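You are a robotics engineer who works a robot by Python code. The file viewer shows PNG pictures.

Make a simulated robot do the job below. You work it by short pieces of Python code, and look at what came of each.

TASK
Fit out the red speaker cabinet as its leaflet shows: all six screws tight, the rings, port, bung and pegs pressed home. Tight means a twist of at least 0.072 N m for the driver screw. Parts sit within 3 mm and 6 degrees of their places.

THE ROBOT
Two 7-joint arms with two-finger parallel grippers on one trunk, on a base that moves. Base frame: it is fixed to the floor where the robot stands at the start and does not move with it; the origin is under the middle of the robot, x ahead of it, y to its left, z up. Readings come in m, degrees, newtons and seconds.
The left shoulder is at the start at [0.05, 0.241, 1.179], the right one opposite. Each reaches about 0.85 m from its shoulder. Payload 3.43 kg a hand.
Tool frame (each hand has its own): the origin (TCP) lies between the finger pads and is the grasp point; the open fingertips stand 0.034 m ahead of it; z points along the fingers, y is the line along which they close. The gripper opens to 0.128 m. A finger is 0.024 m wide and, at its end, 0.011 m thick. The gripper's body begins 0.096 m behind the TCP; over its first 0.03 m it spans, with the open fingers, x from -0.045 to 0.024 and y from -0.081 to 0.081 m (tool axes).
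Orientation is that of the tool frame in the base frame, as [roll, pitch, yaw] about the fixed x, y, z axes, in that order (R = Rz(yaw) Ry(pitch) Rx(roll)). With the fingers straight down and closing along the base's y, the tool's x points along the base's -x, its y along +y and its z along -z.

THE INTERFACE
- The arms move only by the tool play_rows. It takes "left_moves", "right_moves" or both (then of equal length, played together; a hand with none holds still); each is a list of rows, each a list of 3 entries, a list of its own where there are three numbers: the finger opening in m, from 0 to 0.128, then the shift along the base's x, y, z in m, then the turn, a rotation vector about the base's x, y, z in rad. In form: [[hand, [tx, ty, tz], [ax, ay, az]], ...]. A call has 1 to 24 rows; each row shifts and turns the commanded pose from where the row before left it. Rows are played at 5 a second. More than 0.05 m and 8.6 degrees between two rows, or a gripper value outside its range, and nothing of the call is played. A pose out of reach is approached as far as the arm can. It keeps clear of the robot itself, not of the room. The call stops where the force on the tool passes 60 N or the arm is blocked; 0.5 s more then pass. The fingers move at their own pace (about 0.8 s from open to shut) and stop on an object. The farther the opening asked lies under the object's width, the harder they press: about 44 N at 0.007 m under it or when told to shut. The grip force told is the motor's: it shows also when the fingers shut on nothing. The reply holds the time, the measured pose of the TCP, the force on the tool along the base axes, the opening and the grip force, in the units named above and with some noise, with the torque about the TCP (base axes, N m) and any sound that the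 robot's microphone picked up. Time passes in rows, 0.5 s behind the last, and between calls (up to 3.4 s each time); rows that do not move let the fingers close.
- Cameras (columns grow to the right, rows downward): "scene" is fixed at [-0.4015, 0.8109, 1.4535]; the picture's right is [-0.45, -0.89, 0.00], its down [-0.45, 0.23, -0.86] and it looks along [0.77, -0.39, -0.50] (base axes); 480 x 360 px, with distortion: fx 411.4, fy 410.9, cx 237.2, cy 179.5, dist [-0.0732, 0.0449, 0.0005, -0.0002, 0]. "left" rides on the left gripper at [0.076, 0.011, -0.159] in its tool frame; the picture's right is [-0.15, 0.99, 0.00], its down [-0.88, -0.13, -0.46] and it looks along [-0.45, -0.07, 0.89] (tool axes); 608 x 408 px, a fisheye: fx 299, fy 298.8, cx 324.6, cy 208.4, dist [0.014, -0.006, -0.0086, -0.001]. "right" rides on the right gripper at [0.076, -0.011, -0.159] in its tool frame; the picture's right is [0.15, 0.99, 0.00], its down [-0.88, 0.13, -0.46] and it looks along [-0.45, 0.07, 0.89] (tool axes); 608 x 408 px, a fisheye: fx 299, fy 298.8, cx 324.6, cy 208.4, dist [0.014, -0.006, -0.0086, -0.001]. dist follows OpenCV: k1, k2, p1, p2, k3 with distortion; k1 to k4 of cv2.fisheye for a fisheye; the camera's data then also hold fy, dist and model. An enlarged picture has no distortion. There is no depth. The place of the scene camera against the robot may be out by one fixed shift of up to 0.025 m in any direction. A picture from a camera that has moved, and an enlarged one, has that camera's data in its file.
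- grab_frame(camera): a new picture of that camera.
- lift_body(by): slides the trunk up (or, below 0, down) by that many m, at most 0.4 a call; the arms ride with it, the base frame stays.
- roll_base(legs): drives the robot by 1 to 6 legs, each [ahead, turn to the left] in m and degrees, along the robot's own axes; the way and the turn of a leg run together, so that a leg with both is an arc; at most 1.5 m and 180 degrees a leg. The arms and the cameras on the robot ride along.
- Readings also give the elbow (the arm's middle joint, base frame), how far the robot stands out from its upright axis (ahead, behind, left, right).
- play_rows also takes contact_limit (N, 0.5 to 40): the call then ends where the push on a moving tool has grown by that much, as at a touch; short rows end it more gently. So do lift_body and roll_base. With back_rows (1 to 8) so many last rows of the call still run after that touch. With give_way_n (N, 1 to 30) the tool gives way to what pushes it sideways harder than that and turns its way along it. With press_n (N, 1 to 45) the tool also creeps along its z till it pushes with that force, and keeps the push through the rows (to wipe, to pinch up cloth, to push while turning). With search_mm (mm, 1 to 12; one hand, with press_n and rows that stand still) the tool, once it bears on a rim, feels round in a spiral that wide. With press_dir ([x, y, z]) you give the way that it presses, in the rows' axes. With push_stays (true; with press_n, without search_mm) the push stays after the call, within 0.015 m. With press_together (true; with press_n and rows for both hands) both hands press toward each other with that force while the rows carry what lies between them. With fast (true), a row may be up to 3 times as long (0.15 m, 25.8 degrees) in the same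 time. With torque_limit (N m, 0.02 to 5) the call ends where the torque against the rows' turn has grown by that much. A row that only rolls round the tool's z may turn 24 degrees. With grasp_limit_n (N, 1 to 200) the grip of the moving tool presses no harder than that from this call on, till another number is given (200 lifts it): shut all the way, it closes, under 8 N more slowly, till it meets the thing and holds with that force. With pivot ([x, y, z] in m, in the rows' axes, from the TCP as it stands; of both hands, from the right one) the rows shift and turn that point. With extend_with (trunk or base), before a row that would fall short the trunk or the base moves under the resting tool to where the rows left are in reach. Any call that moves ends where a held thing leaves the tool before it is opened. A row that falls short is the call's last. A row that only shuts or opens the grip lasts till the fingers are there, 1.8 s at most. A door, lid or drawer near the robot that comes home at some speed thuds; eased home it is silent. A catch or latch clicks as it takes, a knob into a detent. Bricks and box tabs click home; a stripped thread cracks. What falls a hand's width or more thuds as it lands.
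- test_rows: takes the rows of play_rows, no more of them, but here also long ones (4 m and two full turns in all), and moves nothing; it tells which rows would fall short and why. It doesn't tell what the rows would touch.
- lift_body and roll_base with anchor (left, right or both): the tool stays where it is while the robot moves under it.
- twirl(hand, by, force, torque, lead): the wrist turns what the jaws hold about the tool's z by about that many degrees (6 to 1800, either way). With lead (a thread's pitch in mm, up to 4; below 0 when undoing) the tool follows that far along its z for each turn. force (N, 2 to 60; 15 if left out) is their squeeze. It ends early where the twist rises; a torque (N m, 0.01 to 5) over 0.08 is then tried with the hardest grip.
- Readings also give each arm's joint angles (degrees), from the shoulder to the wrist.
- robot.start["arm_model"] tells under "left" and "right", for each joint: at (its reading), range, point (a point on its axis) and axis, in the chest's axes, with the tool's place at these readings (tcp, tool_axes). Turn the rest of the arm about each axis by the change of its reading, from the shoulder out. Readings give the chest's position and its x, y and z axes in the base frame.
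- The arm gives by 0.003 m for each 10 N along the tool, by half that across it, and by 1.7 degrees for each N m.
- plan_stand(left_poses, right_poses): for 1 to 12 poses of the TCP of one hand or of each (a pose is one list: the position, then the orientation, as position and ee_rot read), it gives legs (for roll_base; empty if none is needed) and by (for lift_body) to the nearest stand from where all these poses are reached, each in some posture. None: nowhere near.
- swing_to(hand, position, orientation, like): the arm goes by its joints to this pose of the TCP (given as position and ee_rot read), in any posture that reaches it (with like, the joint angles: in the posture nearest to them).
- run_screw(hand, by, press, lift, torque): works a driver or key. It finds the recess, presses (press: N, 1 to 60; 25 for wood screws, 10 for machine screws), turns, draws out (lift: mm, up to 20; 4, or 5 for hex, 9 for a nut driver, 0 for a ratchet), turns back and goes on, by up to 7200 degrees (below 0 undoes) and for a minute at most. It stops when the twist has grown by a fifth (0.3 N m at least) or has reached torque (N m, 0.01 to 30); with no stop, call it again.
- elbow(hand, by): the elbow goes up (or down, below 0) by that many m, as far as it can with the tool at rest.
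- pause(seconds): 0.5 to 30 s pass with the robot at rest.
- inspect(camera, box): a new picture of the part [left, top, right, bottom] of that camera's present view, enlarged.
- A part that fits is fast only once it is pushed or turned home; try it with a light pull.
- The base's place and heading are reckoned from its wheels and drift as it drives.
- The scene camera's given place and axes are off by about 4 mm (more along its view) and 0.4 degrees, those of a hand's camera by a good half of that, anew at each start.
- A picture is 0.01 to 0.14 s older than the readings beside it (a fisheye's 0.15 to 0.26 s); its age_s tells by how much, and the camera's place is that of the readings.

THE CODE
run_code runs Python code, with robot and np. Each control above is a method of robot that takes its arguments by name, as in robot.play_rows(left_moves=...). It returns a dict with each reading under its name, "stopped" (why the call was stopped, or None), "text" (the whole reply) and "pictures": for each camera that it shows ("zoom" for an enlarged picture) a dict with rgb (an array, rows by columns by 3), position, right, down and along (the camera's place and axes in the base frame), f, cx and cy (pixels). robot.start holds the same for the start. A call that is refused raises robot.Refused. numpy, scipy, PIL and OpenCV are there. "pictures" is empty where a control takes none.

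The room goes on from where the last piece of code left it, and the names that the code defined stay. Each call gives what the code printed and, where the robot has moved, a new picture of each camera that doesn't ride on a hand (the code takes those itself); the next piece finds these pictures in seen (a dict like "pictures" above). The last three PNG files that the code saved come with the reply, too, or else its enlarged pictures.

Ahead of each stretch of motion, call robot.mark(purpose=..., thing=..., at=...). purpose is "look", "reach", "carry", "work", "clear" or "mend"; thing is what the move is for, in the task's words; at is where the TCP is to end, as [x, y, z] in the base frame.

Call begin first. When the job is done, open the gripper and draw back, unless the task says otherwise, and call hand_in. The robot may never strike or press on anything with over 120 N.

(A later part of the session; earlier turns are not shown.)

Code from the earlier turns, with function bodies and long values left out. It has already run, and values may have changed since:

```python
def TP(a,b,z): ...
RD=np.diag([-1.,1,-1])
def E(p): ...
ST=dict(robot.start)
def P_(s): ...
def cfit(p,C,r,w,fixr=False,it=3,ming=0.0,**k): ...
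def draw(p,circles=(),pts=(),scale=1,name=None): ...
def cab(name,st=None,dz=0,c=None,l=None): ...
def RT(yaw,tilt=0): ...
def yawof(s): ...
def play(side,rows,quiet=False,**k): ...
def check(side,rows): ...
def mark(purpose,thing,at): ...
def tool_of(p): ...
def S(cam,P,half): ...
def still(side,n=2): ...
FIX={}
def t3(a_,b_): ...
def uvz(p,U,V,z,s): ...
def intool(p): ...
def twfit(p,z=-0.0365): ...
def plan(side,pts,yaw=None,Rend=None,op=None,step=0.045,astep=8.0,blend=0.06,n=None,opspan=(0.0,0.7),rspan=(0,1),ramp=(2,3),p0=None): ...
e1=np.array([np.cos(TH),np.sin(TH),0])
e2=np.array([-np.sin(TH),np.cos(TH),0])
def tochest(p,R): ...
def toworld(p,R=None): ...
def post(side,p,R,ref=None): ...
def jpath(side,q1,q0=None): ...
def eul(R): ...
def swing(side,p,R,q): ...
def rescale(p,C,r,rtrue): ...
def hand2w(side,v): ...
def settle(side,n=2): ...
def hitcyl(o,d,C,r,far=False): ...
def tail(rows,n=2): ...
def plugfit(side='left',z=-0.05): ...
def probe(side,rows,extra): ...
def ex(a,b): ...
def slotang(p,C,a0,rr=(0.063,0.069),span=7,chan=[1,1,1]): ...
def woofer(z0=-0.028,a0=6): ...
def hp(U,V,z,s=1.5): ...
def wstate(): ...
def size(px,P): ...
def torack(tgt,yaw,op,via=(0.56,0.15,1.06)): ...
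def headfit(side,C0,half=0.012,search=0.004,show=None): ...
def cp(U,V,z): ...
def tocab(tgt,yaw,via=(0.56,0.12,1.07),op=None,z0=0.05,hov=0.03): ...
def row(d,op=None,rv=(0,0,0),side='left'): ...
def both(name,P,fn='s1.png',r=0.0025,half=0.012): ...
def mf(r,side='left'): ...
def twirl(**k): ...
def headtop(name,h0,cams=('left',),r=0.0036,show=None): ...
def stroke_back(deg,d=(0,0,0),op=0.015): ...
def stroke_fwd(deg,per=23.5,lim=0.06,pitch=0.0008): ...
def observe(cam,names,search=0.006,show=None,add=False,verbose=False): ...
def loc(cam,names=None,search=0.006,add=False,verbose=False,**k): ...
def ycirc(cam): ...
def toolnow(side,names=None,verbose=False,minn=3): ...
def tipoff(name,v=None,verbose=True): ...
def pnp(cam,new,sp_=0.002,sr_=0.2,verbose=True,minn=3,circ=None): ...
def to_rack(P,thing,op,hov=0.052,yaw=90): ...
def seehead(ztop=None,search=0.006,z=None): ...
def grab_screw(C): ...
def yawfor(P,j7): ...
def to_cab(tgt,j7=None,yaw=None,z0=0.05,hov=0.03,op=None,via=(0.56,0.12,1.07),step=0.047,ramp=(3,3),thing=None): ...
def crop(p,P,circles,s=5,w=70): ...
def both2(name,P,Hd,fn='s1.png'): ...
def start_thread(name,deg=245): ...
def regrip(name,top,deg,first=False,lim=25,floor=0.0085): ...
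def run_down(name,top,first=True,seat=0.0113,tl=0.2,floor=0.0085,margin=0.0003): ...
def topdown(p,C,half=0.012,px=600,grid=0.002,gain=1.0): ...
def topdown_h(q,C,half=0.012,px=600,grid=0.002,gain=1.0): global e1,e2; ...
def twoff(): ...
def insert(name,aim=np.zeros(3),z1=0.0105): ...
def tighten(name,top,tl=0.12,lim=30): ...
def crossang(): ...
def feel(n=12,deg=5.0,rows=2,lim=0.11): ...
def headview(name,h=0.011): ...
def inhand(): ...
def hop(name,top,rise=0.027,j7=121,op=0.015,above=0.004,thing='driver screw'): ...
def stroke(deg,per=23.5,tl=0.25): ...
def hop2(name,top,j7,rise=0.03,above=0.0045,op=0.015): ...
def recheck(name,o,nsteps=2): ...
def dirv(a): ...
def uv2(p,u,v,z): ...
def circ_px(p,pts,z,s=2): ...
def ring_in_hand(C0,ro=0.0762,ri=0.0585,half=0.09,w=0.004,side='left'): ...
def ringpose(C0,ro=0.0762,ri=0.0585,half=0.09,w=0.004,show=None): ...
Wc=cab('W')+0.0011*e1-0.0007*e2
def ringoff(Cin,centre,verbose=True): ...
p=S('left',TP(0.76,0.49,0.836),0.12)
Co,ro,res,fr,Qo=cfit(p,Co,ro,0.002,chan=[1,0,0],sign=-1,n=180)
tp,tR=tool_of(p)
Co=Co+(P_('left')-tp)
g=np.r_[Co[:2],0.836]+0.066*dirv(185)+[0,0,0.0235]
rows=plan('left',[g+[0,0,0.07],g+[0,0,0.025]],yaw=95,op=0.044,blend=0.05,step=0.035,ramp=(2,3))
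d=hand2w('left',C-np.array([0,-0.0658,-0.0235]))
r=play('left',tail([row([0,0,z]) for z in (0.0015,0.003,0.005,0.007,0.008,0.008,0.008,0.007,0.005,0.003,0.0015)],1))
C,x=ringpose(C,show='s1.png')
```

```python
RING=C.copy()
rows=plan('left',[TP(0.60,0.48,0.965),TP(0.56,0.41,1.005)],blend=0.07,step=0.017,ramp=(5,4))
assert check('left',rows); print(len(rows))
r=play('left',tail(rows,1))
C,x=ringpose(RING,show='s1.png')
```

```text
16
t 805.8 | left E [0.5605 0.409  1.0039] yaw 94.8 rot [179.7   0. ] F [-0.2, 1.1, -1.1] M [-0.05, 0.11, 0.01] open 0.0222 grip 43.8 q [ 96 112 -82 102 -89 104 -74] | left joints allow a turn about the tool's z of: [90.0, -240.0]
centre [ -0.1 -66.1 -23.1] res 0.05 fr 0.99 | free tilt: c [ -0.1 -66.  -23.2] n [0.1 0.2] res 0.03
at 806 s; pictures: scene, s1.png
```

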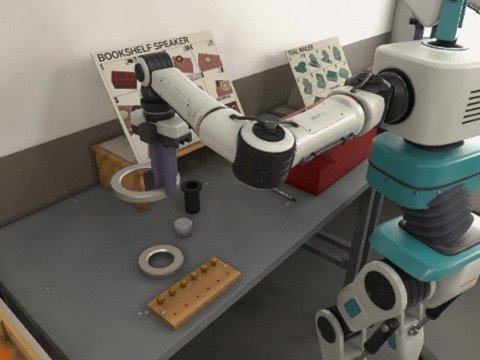

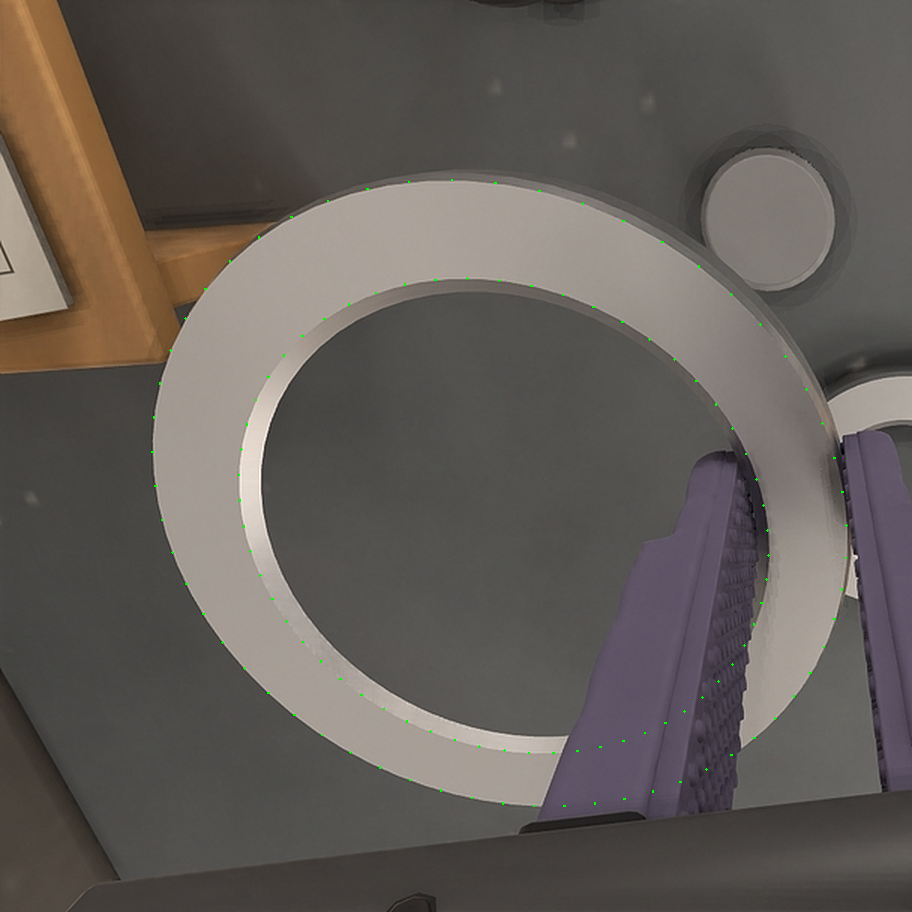

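```python
tgt=Wc+[0,0,0.034]-RT(95)@RD@RING; print(E(tgt))
rows=plan('left',[TP(0.535,0.30,1.05),TP(0.535,0.12,1.08),tgt+[0,0,0.028],tgt],yaw=95,blend=0.09,step=0.036,ramp=(5,4))
assert check('left',rows); print(len(rows))
r=play('left',rows); assert not r['stopped']; settle('left',2)
C,x=ringpose(RING,show='s1.png')
o,c=ringoff(C,Wc)
loc('right'); draw(S('right',Wc+[0,0,0.015]-0.03*e2,0.07),[(c,0.0762),(c-[0,0,0.0155],0.0782),(Wc+[0,0,0.0074],0.072)],scale=1.5,name='s2.png')
```

```text
[ 0.4411 -0.1682  1.046 ]
22
t 810.7 | left E [ 0.4412 -0.1674  1.0437] yaw 95.0 rot [-180.    -0.1] F [0.3, -1.2, -1.2] M [-0.05, 0.09, 0.01] open 0.0222 grip 43.5 q [103  18 -82 113 -74  96  32] | left joints allow a turn about the tool's z of: [200.0, -190.0]
centre [ -0.2 -66.1 -23.1] res 0.05 fr 1.00 | free tilt: c [ -0.2 -66.  -23.2] n [0.2 0.2] res 0.03
left ['p2N', 'p2F'] circ True dt [ 0.4  1.1 -0.7] dr [-0.04 -0.   -0.45] res 0.1
   off [ 1.29  2.18 32.97] tilt [ 0.25 -0.22] z by reading 32.2
at 811 s; pictures: scene, s1.png, s2.png
```

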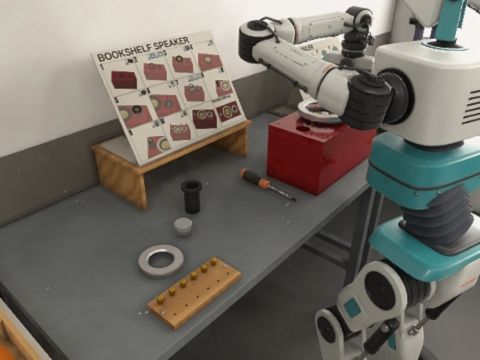

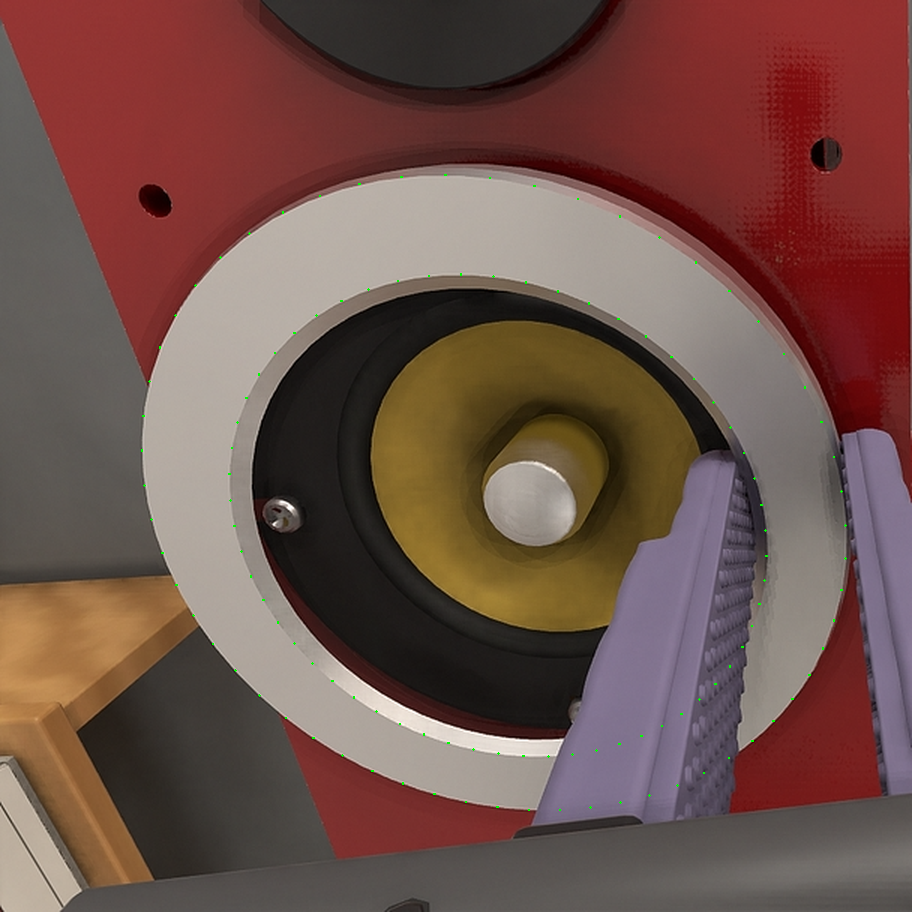

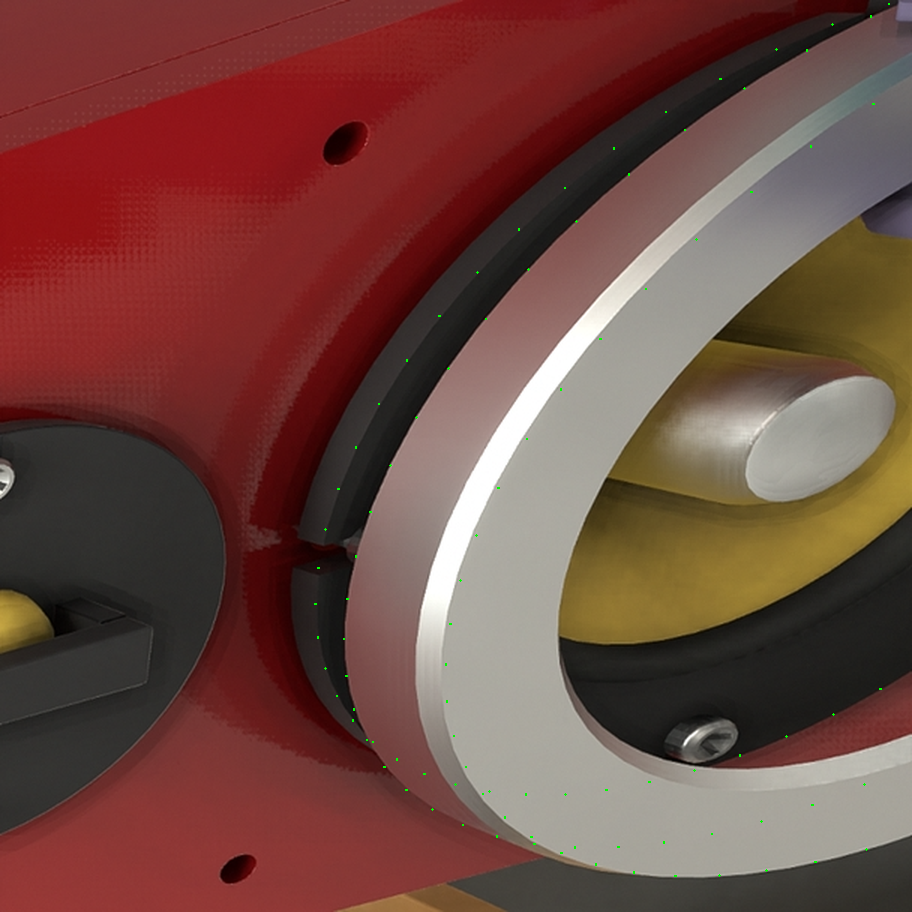

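```python
def yel_in_hand(guess):
    q=intool(S('left',P_('left')+hand2w('left',guess),0.05))
    Cy,ry,res,fr,Q=cfit(q,np.array(guess,float),0.04141,0.004,chan=[1,0.8,-1],sign=-1,n=120,ming=3)
    return rescale(q,Cy,ry,0.04141),res,fr
def ring_vs_woofer(C,h):
    Y,res,fr=yel_in_hand(C-[0,0,h-0.0046]); d=hand2w('left',C-Y); print('ring - cone',np.round(E(d)*1000,2),'res %.2f %.2f'%(res,fr)); return d
d=ring_vs_woofer(C,o[2])
mark('work','large trim ring',tgt-[0,0,0.0135])
oo=(d+o)/2
r=play('left',tail([row([-oo[0],-oo[1],-0.003]),row([0,0,-0.003]),row([0,0,0.0252-o[2]+0.006])],3),contact_limit=4)
C,x=ringpose(RING); o,c=ringoff(C,Wc); d=ring_vs_woofer(C,o[2])
loc('right'); draw(S('right',Wc+[0,0,0.015]-0.03*e2,0.07),[(c,0.0762),(c-[0,0,0.0155],0.0782),(Wc+[0,0,0.0074],0.072)],scale=1.5,name='s2.png')
```

```text
ring - cone [ 1.25  2.22 28.55] res 0.03 0.99
t 812.5 | left E [ 0.4397 -0.1705  1.0376] yaw 95.3 rot [-179.7    0.2] F [-0.3, -0.4, -0.9] M [-0.07, 0.06, -0.03] open 0.0222 grip 43.8 q [102  18 -83 113 -75  95  33] | left_mean force: [-0.03, 0.22, -1.44] | right_mean force: [-0.04, 0.13, -0.06] | left joints allow a turn about the tool's z of: [200.0, -190.0]
centre [ -0.2 -66.  -23.1] res 0.06 fr 1.00 | free tilt: c [ -0.2 -65.9 -23.1] n [0.2 0.2] res 0.03
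left ['p2N', 'p2F'] circ True dt [-0.5 -0.9  0.4] dr [ 0.11 -0.01  0.16] res 0.2
   off [-0.16  0.79 26.19] tilt [ 0.39 -0.25] z by reading 25.6
ring - cone [-0.49  0.69 22.39] res 0.06 0.99
at 813 s; pictures: scene, s2.png
```

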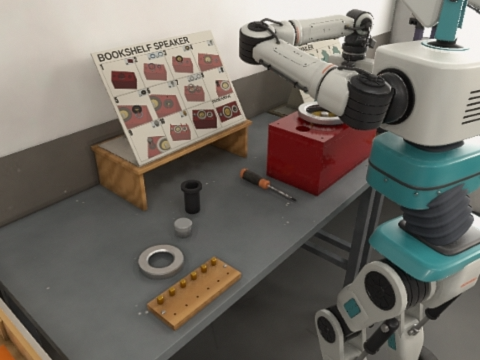

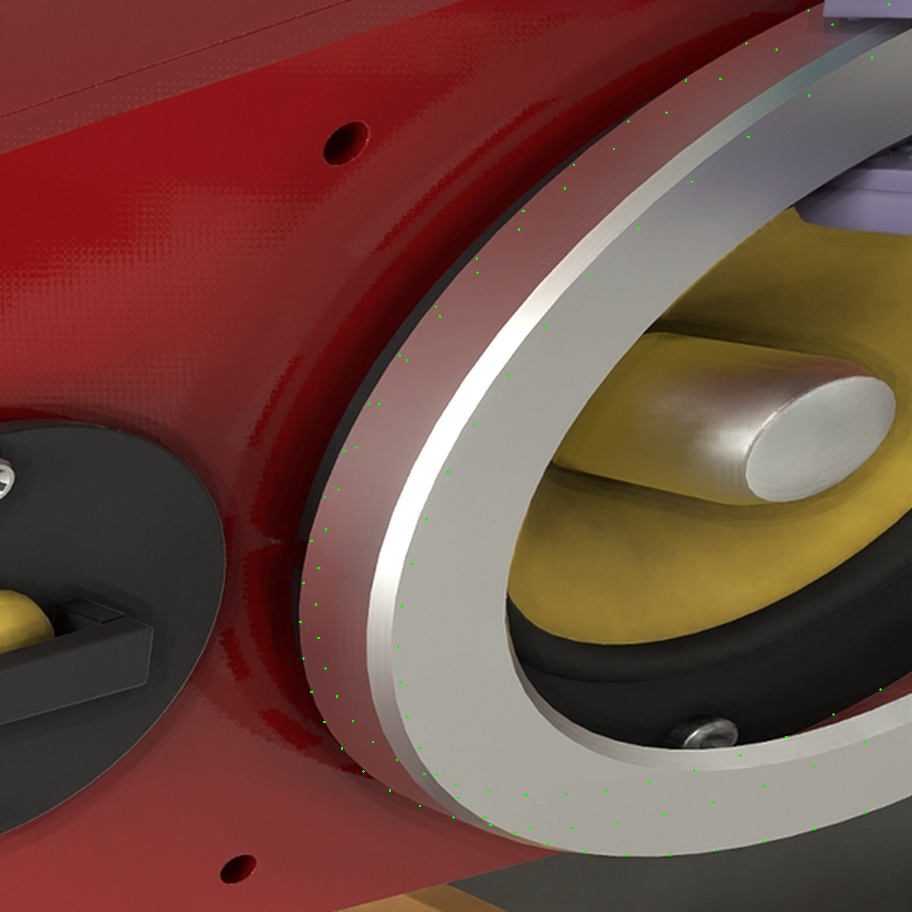

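```python
rows=[row(0.0003*e1-0.0004*e2+[0,0,-0.001])]+[row([0,0,-0.0012])]*4
r=play('left',tail(rows,3),contact_limit=3.5)
if r['stopped']: settle('left',2)
C,x=ringpose(RING); o,c=ringoff(C,Wc); d=ring_vs_woofer(C,o[2])
loc('right'); draw(S('right',Wc+[0,0,0.015]-0.03*e2,0.07),[(c,0.0762),(c-[0,0,0.0155],0.0782)],scale=1.5,name='s2.png')
```

```text
t 814.3 | left E [ 0.4387 -0.169   1.0318] yaw 95.3 rot [-179.7    0.2] F [-0.1, 0.1, -1.1] M [-0.04, 0.08, 0.0] open 0.0222 grip 43.9 q [102  18 -83 114 -76  95  33] | left_mean force: [-0.21, 0.39, -1.31] | right_mean force: [0.04, 0.03, 0.11] | left joints allow a turn about the tool's z of: [200.0, -190.0]
centre [ -0.3 -66.  -23.1] res 0.06 fr 1.00 | free tilt: c [ -0.2 -65.9 -23.1] n [0.2 0.1] res 0.03
left ['p2N', 'p2F'] circ True dt [ 1.1  0.5 -0.6] dr [ 0.12 -0.    0.15] res 0.2
   off [ 0.3   0.02 20.52] tilt [ 0.47 -0.41] z by reading 19.9
ring - cone [ 0.03 -0.09 16.72] res 0.06 1.00
at 814 s; pictures: scene, s2.png
```

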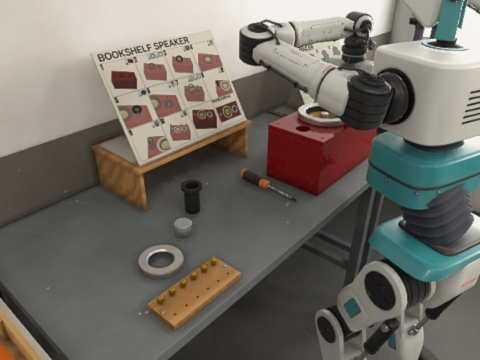

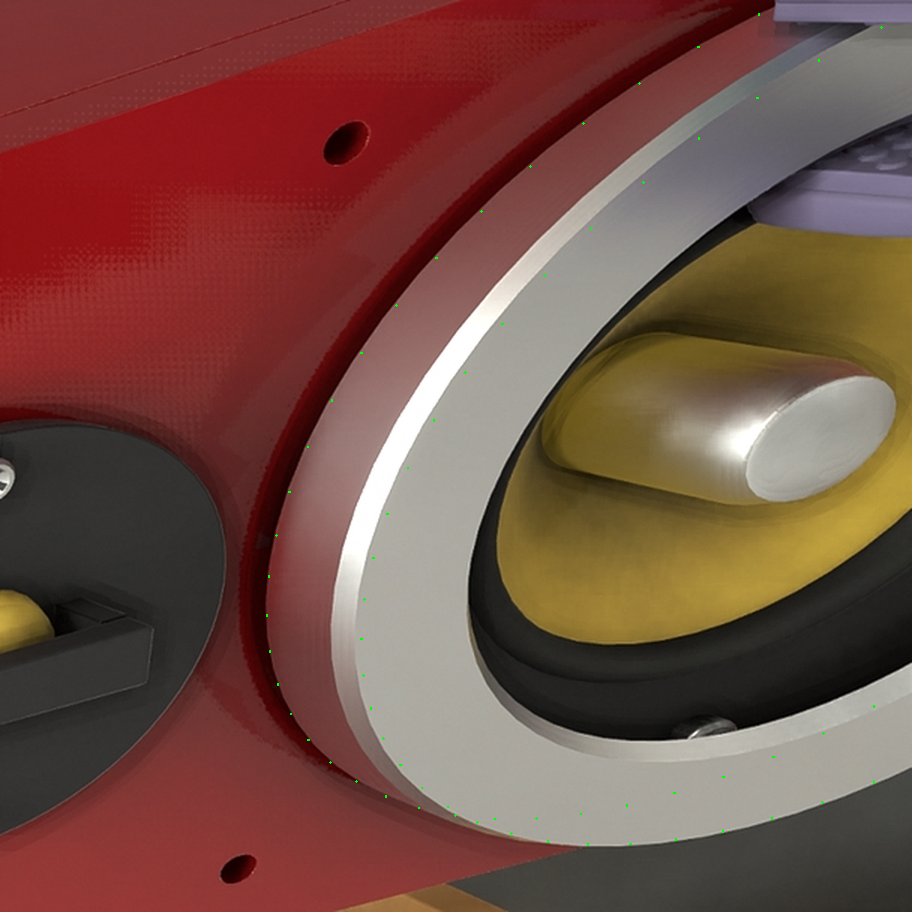

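```python
r=play('left',tail([row([0,0,0],op=0.029)],2))
C,x=ringpose(RING-[0,0,0.003],w=0.005); o,c=ringoff(C,Wc)
offr=P_('left')-toolnow('left')[0]
tgt=Wc+[0,0,0.0345+0.027]+offr*0.7; p0=P_('left')
mark('work','large trim ring',Wc+[0,0,0.05])
rows=plan('left',[p0+[0,0,0.03],np.r_[tgt[:2],p0[2]+0.03],tgt],op=0.119,blend=0.02,step=0.016,ramp=(2,2),opspan=(0.2,1))
assert check('left',rows); r=play('left',tail(rows,3))
C,x=ringpose([0,0,-0.044],w=0.006,show='s1.png'); o,c=ringoff(C,Wc)
loc('right'); draw(S('right',Wc+[0,0,0.015]-0.03*e2,0.07),[(c,0.0762),(c-[0,0,0.0155],0.0782)],scale=1.5,name='s2.png')
```

```text
t 815.5 | left E [ 0.4387 -0.169   1.0318] yaw 95.3 rot [-179.7    0.2] F [-0.1, -0.3, 0.4] M [-0.02, -0.02, -0.03] open 0.0288 grip 0.1 q [102  18 -83 114 -76  95  33] | left_mean force: [-0.06, -0.3, -0.78] | right_mean force: [0.24, -0.15, 0.03] | left joints allow a turn about the tool's z of: [200.0, -190.0]
centre [ -1.2 -62.7 -24.5] res 0.13 fr 0.71 | free tilt: c [ -1.1 -62.8 -25.4] n [-0.4  0.6] res 0.08
left ['p2N', 'p2F'] circ True dt [ 1.3  0.6 -0.5] dr [0.11 0.   0.17] res 0.2
   off [-2.72 -1.25 19.18] tilt [ 0.47 -0.41] z by reading 18.4
t 817.8 | left E [ 0.5064 -0.1631  1.0496] yaw 95.2 rot [-179.8    0.1] F [-0.6, 0.2, 0.6] M [0.0, 0.01, -0.01] open 0.1190 grip 0.1 q [101  22 -83 105 -77  99  20] | left_mean force: [0.21, 0.41, -0.04] | right_mean force: [-0.25, 0.22, -0.1] | left joints allow a turn about the tool's z of: [190.0, -190.0]
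centre [  0.3   2.2 -43.1] res 0.06 fr 0.96 | free tilt: c [  0.3   2.1 -42.8] n [ 0.4 -0.1] res 0.03
left ['p2N', 'p2F'] circ True dt [ 1.3 -0.5 -0.1] dr [0.11 0.1  0.03] res 0.4
   off [-1.2   0.06 18.14] tilt [ 0.25 -0.16] z by reading 17.6
at 818 s; pictures: scene, s1.png, s2.png
```

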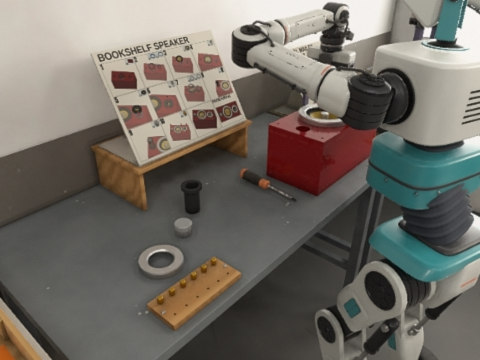

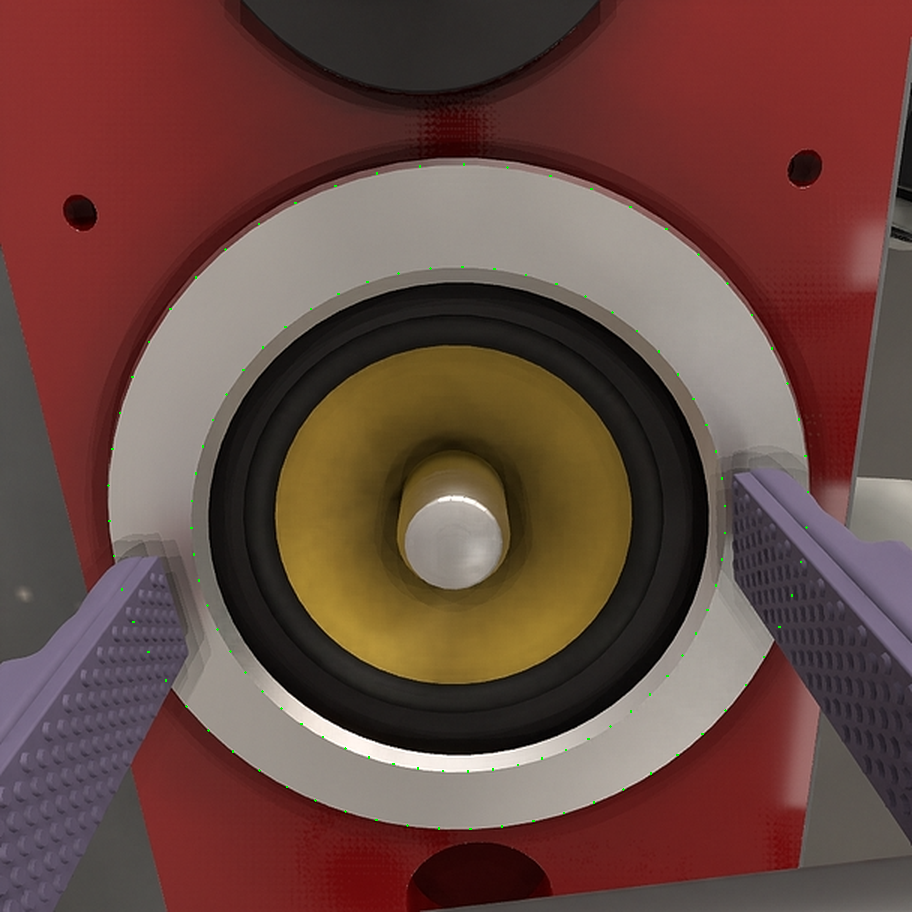

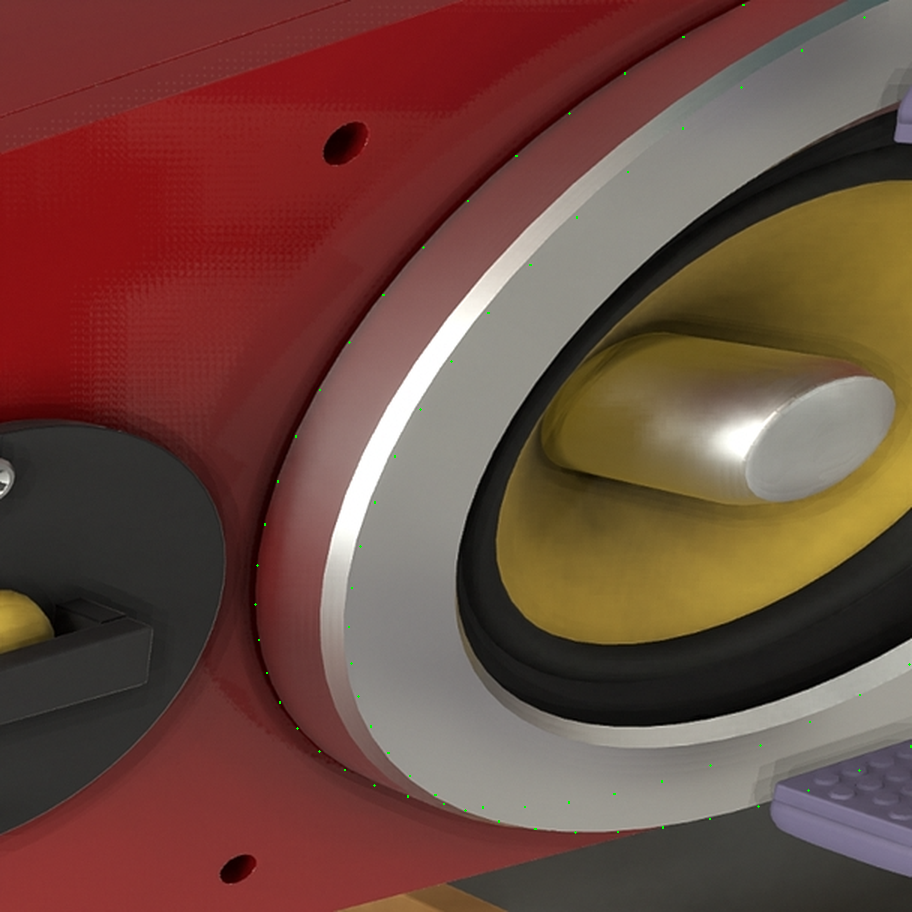

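```python
d=hand2w('left',[C[0],C[1],0])
r=play('left',[row(d+[0,0,-0.003]),row([0,0,-0.003]),row([0,0,-0.0015])],quiet=True)
r=play('left',still('left',8),press_n=30); print(r['text'][-300:])
C,x=ringpose([0,0,-0.0345],w=0.005,show='s1.png'); o,c=ringoff(C,Wc)
loc('right'); draw(S('right',Wc+[0,0,0.015]-0.03*e2,0.07),[(c,0.0762),(c-[0,0,0.0155],0.0782)],scale=1.5,name='s2.png')
```

```text
t 820.4 | left E [ 0.5038 -0.163   1.0388] yaw 95.3 rot [-180.    -0.2] F [0.8, 4.0, 31.5] M [0.08, 0.4, -0.07] open 0.1188 grip 0.0 q [100  22 -83 106 -78  98  20] | left_mean force: [0.78, 3.22, 23.18] | right_mean force: [0.15, -0.15, -0.11] | left joints allow a turn about the tool's z of: [190.0, -190.0] | heard: snap
ol's z of: [190.0, -190.0]
trunk travel left (down, up): [-0.347, 0.054]
robot x, y, heading: [0.1462, -0.0227, 1.1]
stands out: [0.46, 0.28, 0.398, 0.578]
chest position: [0.1423, -0.0197, 1.1755]
chest axes: [[0.9998, 0.0212, 0.0018], [-0.0212, 0.9998, -0.0003], [-0.0018, 0.0002, 1.0]]
heard: snap
centre [ -0.4  -0.7 -33.6] res 0.04 fr 0.97 | free tilt: c [ -0.3  -0.7 -33.5] n [0.2 0. ] res 0.04
left ['p2N', 'p2F'] circ True dt [ 1.7 -0.4 -0.3] dr [0.1  0.04 0.12] res 0.2
   off [-1.04  0.15 17.23] tilt [-0.02  0.03] z by reading 16.3
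at 820 s; pictures: scene, s1.png, s2.png
```

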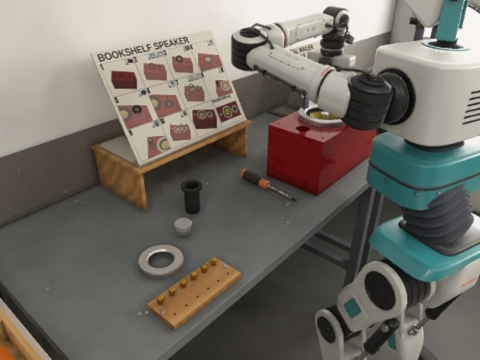

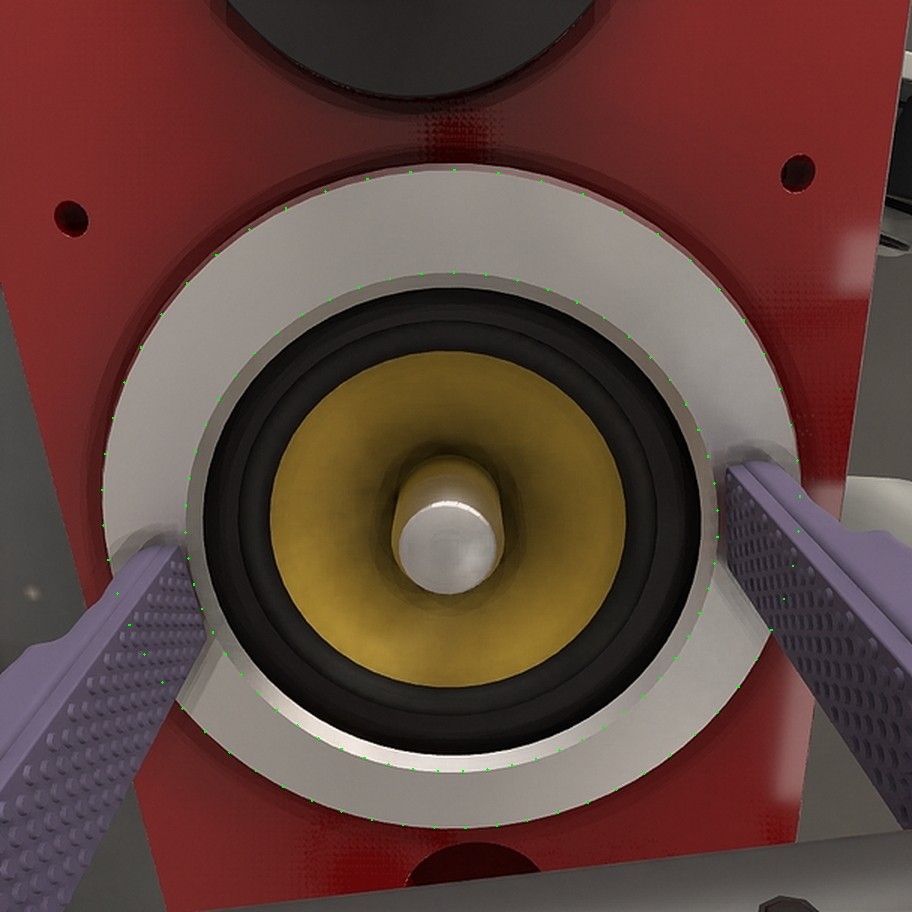

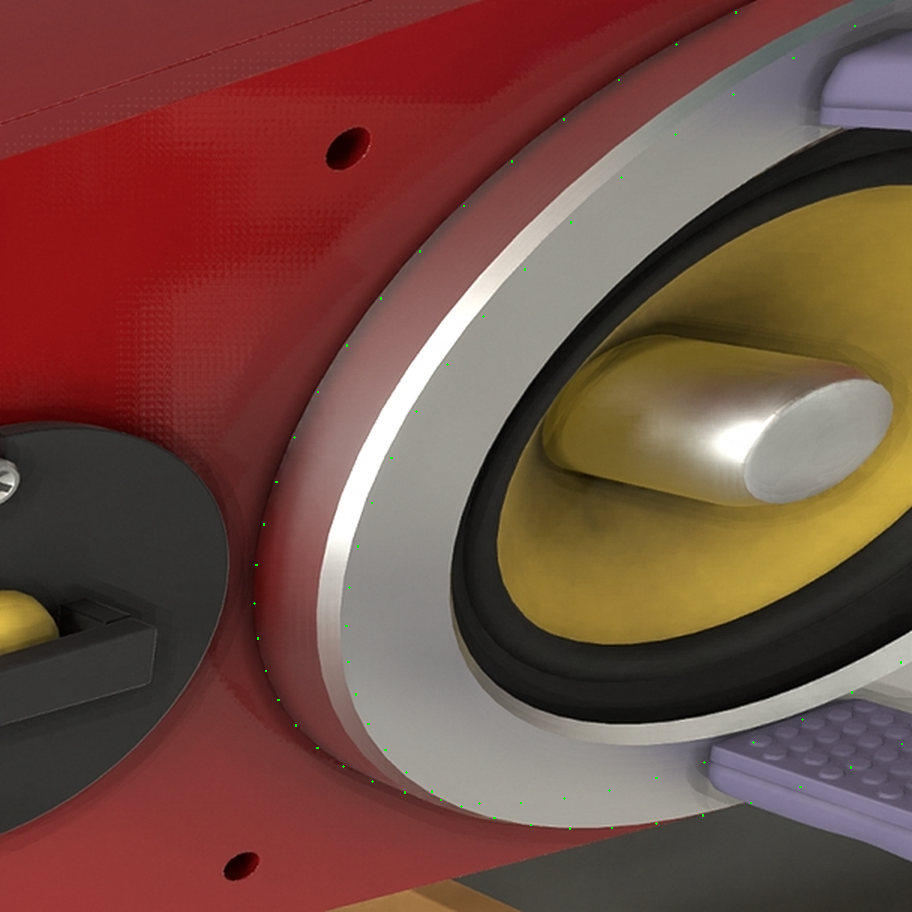

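```python
SR=TP(0.520,0.472,0.836); g=SR+[0,0,0.0245]
mark('reach','small trim ring',g); p0=P_('left'); yw=165
rows=plan('left',[p0+[0,0,0.05],TP(0.55,0.13,1.08),TP(0.535,0.42,1.0),g+[0,0,0.07],g+[0,0,0.035]],yaw=(yw-yawof('left'),),op=0.119,blend=0.08,step=0.049,rspan=(0.06,0.9),ramp=(2,3))
assert check('left',rows); print(len(rows),post('left',g,RT(yw)))
r=play('left',tail(rows,3) if len(rows)<=21 else rows)
if len(rows)>21: settle('left',2)
FIX.pop('left',None); p=S('left',SR,0.06); draw(p,[(SR,0.047)],scale=1.5,name='s1.png')
```

```text
18 [  93.4405  119.4856 -105.7307   97.2229  -93.3999   77.6814  -16.1221]
t 824.7 | left E [0.5194 0.4699 0.8818] yaw 164.7 rot [-179.9    0.1] F [0.6, 0.5, 0.0] M [0.02, 0.01, -0.02] open 0.1190 grip 0.1 q [  88  120 -100   98  -91   79  -16] | left_mean force: [-0.02, 0.33, -0.39] | right_mean force: [-0.04, 0.07, 0.38] | left joints allow a turn about the tool's z of: [150.0, -180.0]
at 825 s; pictures: scene, s1.png
```

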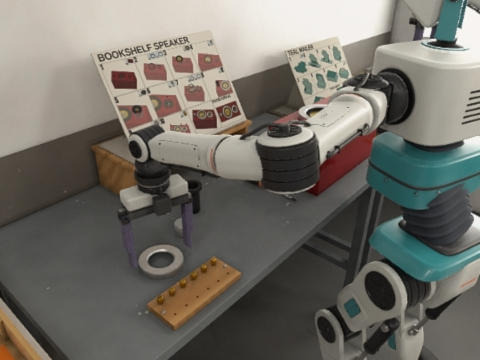

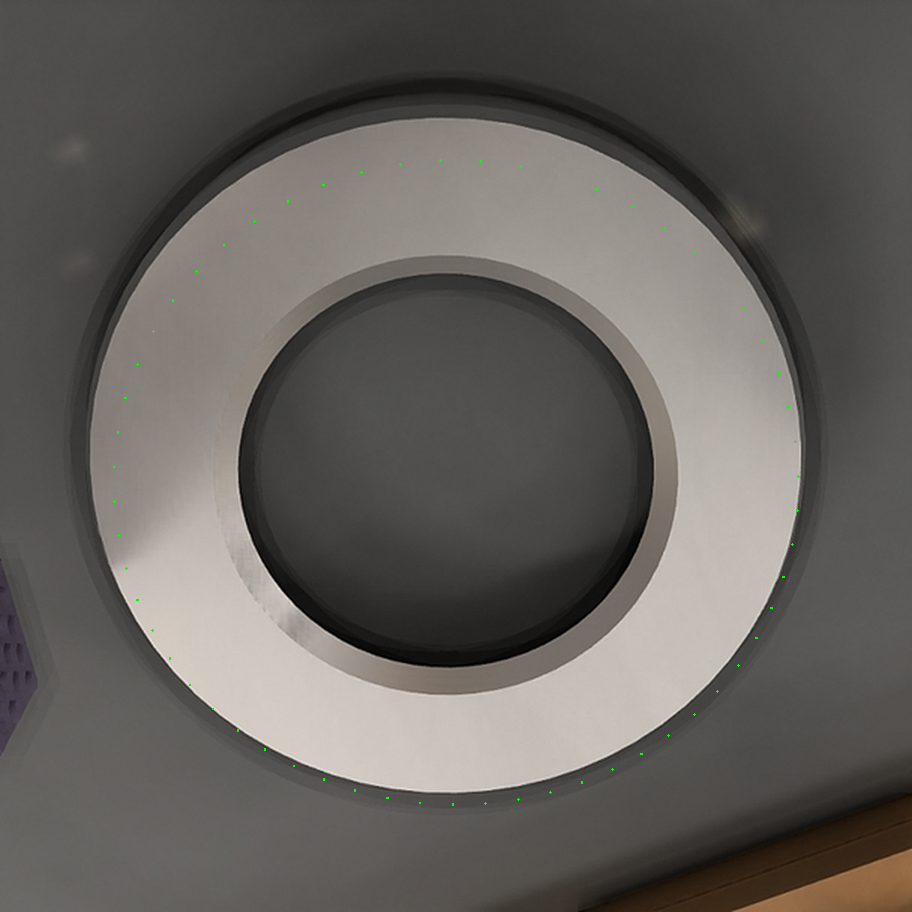

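```python
Co,ro=circ_px(p,[(90,450),(440,118),(801,440),(445,793)],0.836,s=1.5)
Co,ro,res,fr,Qo=cfit(p,Co,ro,0.002,chan=[1,0,0],sign=-1,n=180); print(E(Co),ro,res,fr)
Ci,ri,res,fr,Qo=cfit(p,Co,0.0305,0.0015,chan=[1,0,0],n=180); print(E(Ci),ri,res,fr)
tp,tR=tool_of(p); print(E(tp))
RS=0.0482
C,x=ringpose(RD@tR.T@(Co-tp),ro=RS,ri=0.0305,half=0.06,w=0.002); print('top z',P_('left')[2]+C[2],tp[2]+C[2])
```

```text
[0.5239 0.4719 0.836 ] 0.04842104392865303 0.01466021913665641 1.0
[0.5226 0.4719 0.836 ] 0.030563055767977004 0.1591323700621712 0.65625
[0.5206 0.4713 0.8821]
centre [ -3.6  -1.3 -45.3] res 0.03 fr 1.00 | free tilt: c [ -3.6  -1.3 -45.1] n [ 0.3 -0.1] res 0.02
top z 0.8364852247882817 0.8367522886999673
at 825 s; pictures: 3095_zoom.png
```

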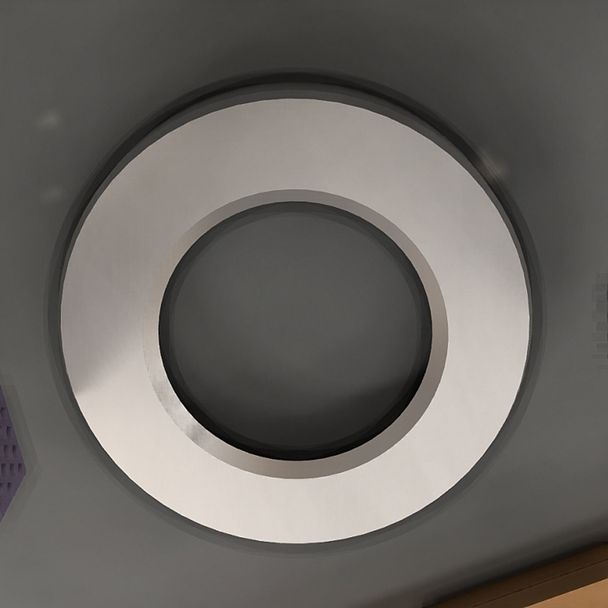

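```python
d=hand2w('left',C-np.array([0,0,-0.0232]))
r=play('left',tail([row([d[0],d[1],d[2]*0.3]),row([0,0,d[2]*0.3]),row([0,0,d[2]*0.25]),row([0,0,d[2]*0.15])],2),contact_limit=6)
assert not r['stopped']
C,x=ringpose([0,0,-0.0232],ro=RS,ri=0.0305,half=0.06,w=0.004)
d=hand2w('left',C-np.array([0,0,-0.0232])); assert np.abs(d).max()<0.003
r=play('left',([row(d)] if np.abs(d).max()>0.001 else [])+[row([0,0,0],op=0.089)]*2)
C,x=ringpose([0,0,-0.0232],ro=RS,ri=0.0305,half=0.06,w=0.003)
mark('carry','small trim ring',cab('T',dz=0.04))
r=play('left',tail([row([0,0,z]) for z in (0.0015,0.003,0.005,0.007,0.008,0.008,0.008,0.007,0.005,0.003)],1))
C,x=ringpose(C,ro=RS,ri=0.0305,half=0.06,w=0.003,show='s1.png')
```

```text
t 826.2 | left E [0.5243 0.4711 0.862 ] yaw 164.7 rot [-179.9    0.2] F [0.0, 0.7, 0.5] M [-0.02, 0.03, 0.0] open 0.1190 grip 0.1 q [  88  118 -103   97  -91   75  -16] | left_mean force: [0.08, -0.03, 0.16] | right_mean force: [0.43, -0.3, 0.04] | left joints allow a turn about the tool's z of: [150.0, -180.0]
centre [ -0.9   0.3 -24.9] res 0.03 fr 1.00 | free tilt: c [ -0.9   0.3 -24.7] n [ 0.3 -0.1] res 0.02
t 827.3 | left E [0.5251 0.4707 0.86  ] yaw 165.2 rot [-180.     0.2] F [-0.1, -0.2, -0.3] M [0.02, 0.02, -0.01] open 0.0979 grip 38.9 q [  88  118 -104   97  -91   75  -16] | left_mean force: [-0.37, -0.06, -0.35] | right_mean force: [0.16, -0.78, 0.01] | left joints allow a turn about the tool's z of: [150.0, -180.0]
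centre [ -0.2   0.1 -23.3] res 0.04 fr 0.98 | free tilt: c [ -0.2   0.1 -23. ] n [ 0.3 -0.1] res 0.02
t 829.6 | left E [0.525  0.4699 0.9133] yaw 165.2 rot [-180.     0.1] F [0.2, 0.1, -1.2] M [0.0, 0.01, 0.03] open 0.0979 grip 39.9 q [ 87 120 -93  98 -89  84 -16] | left joints allow a turn about the tool's z of: [150.0, -180.0]
centre [ -0.2   0.1 -23.3] res 0.04 fr 1.00 | free tilt: c [ -0.2   0.1 -23. ] n [ 0.3 -0.1] res 0.02
at 830 s; pictures: scene, s1.png
```

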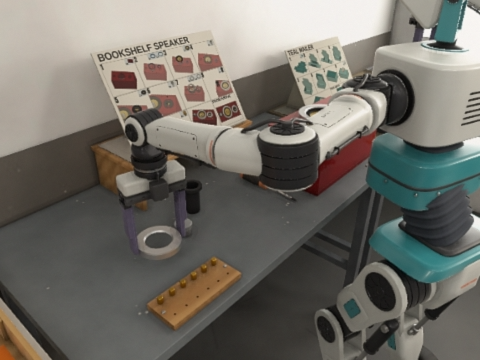

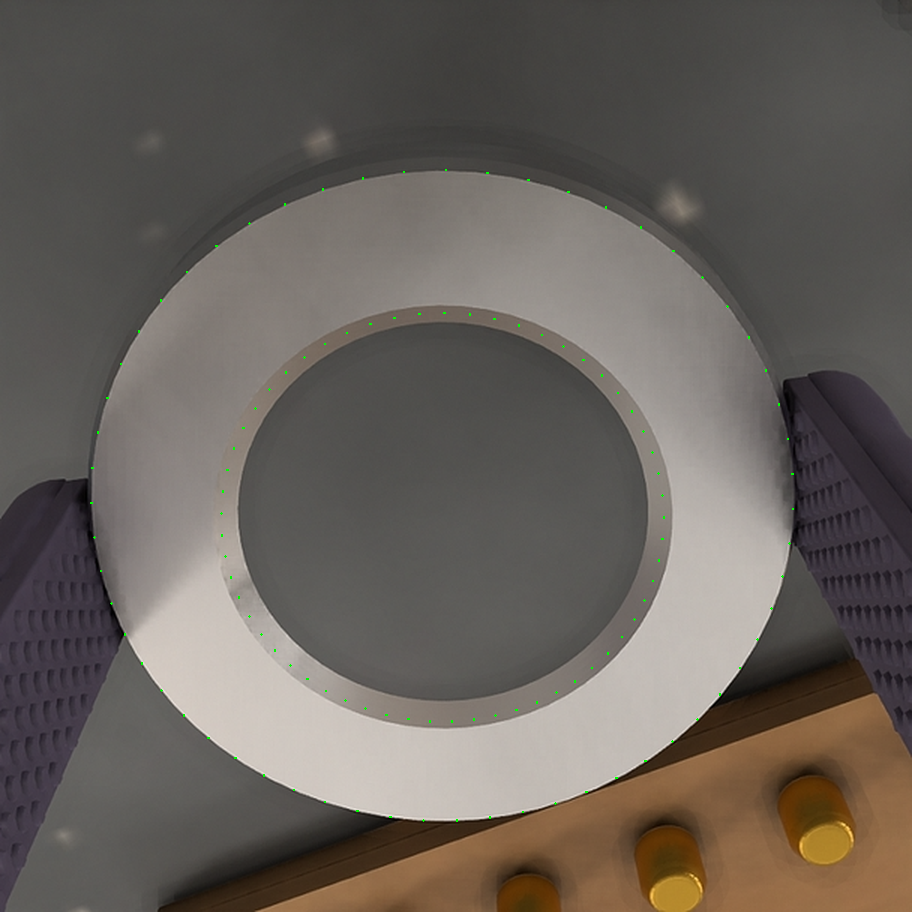

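```python
RING=C.copy()
loc('right'); pr=S('right',cab('T',dz=0.007),0.06); azr=np.degrees(np.arctan2(*(cab('T')-pr['position'])[1::-1]))
Ct,rt,res,fr,_=cfit(pr,cab('T',dz=0.0074),0.044,0.003,fixr=True,chan=[1,0,0],sign=1,ang=azr+np.arange(-95,95,2.)); print('tweeter',E(Ct-cab('T'))*1000,res,fr)
Tc=cab('T')+np.r_[(Ct-cab('T'))[:2]*0.6,0]
tgt=Tc+[0,0,0.036]-RT(90)@RD@RING; print(E(tgt)); p0=P_('left')
rows1=plan('left',[p0+[0,0,0.04],TP(0.535,0.36,1.02),TP(0.545,0.12,1.08),tgt+[0,0,0.035],tgt],yaw=(90-yawof('left'),),blend=0.09,step=0.047,ramp=(5,4),rspan=(0.05,0.92))
print(len(rows1),check('left',rows1))
```

```text
tweeter [-0.4715  0.7442  7.4   ] 0.054175516697368975 0.9120879120879121
[ 0.5055 -0.2953  1.0481]
23 True
at 830 s; pictures: scene, 3109_zoom.png, 3110_zoom.png, 3111_zoom.png
```

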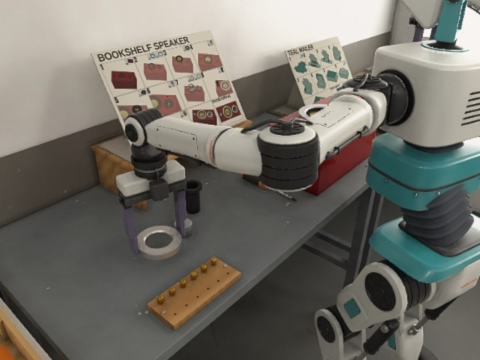

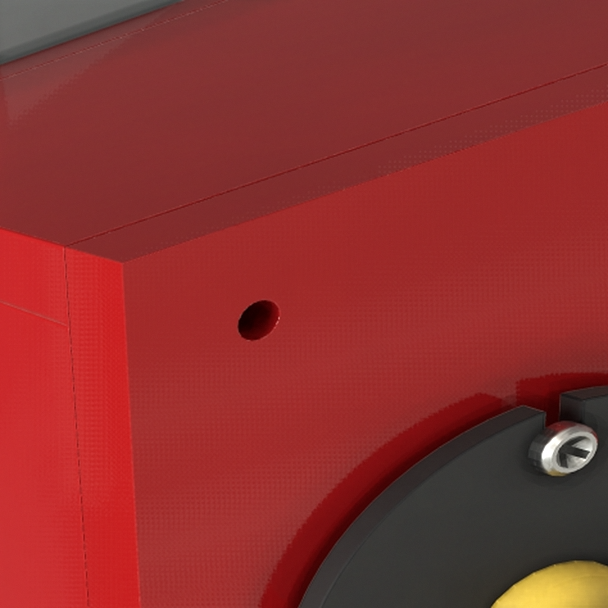

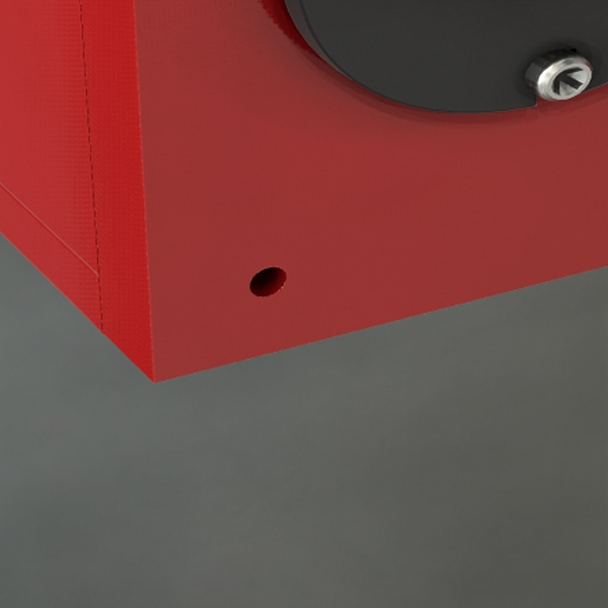

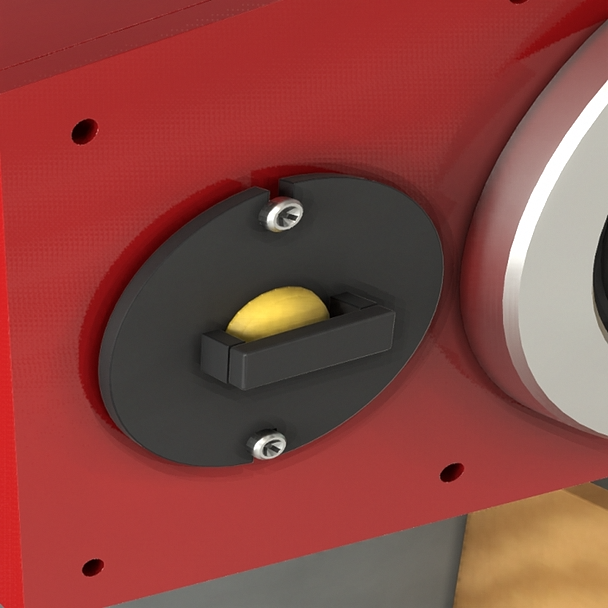

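```python
r=play('left',rows1); assert not r['stopped']; settle('left',2)
C,x=ringpose(RING,ro=RS,ri=0.0305,half=0.06,w=0.003,show='s1.png')
o,c=ringoff(C,Tc)
loc('right'); draw(S('right',Tc+[0,0,0.015],0.06),[(c,RS),(c-[0,0,0.0155],RS+0.002)],scale=1.5,name='s2.png')
```

```text
t 834.5 | left E [ 0.505  -0.2952  1.0503] yaw 90.0 rot [-179.8    0.1] F [0.8, 0.1, -0.5] M [0.04, -0.03, 0.02] open 0.0979 grip 39.3 q [102  -2 -84  75 -80  98   9] | left joints allow a turn about the tool's z of: [180.0, -170.0]
centre [ -2.1   0.4 -20.9] res 0.11 fr 0.78 | free tilt: c [ -2.    0.2 -22. ] n [-1.3  0. ] res 0.06
left ['p2F', 'p3N', 'p3F'] circ False dt [ 0.3 -0.8 -0.7] dr [ 0.07 -0.02  0.17] res 0.3
   off [ 0.61 -0.04 40.35] tilt [ 0.23 -0.13] z by reading 40.8
at 835 s; pictures: scene, s1.png, s2.png
```

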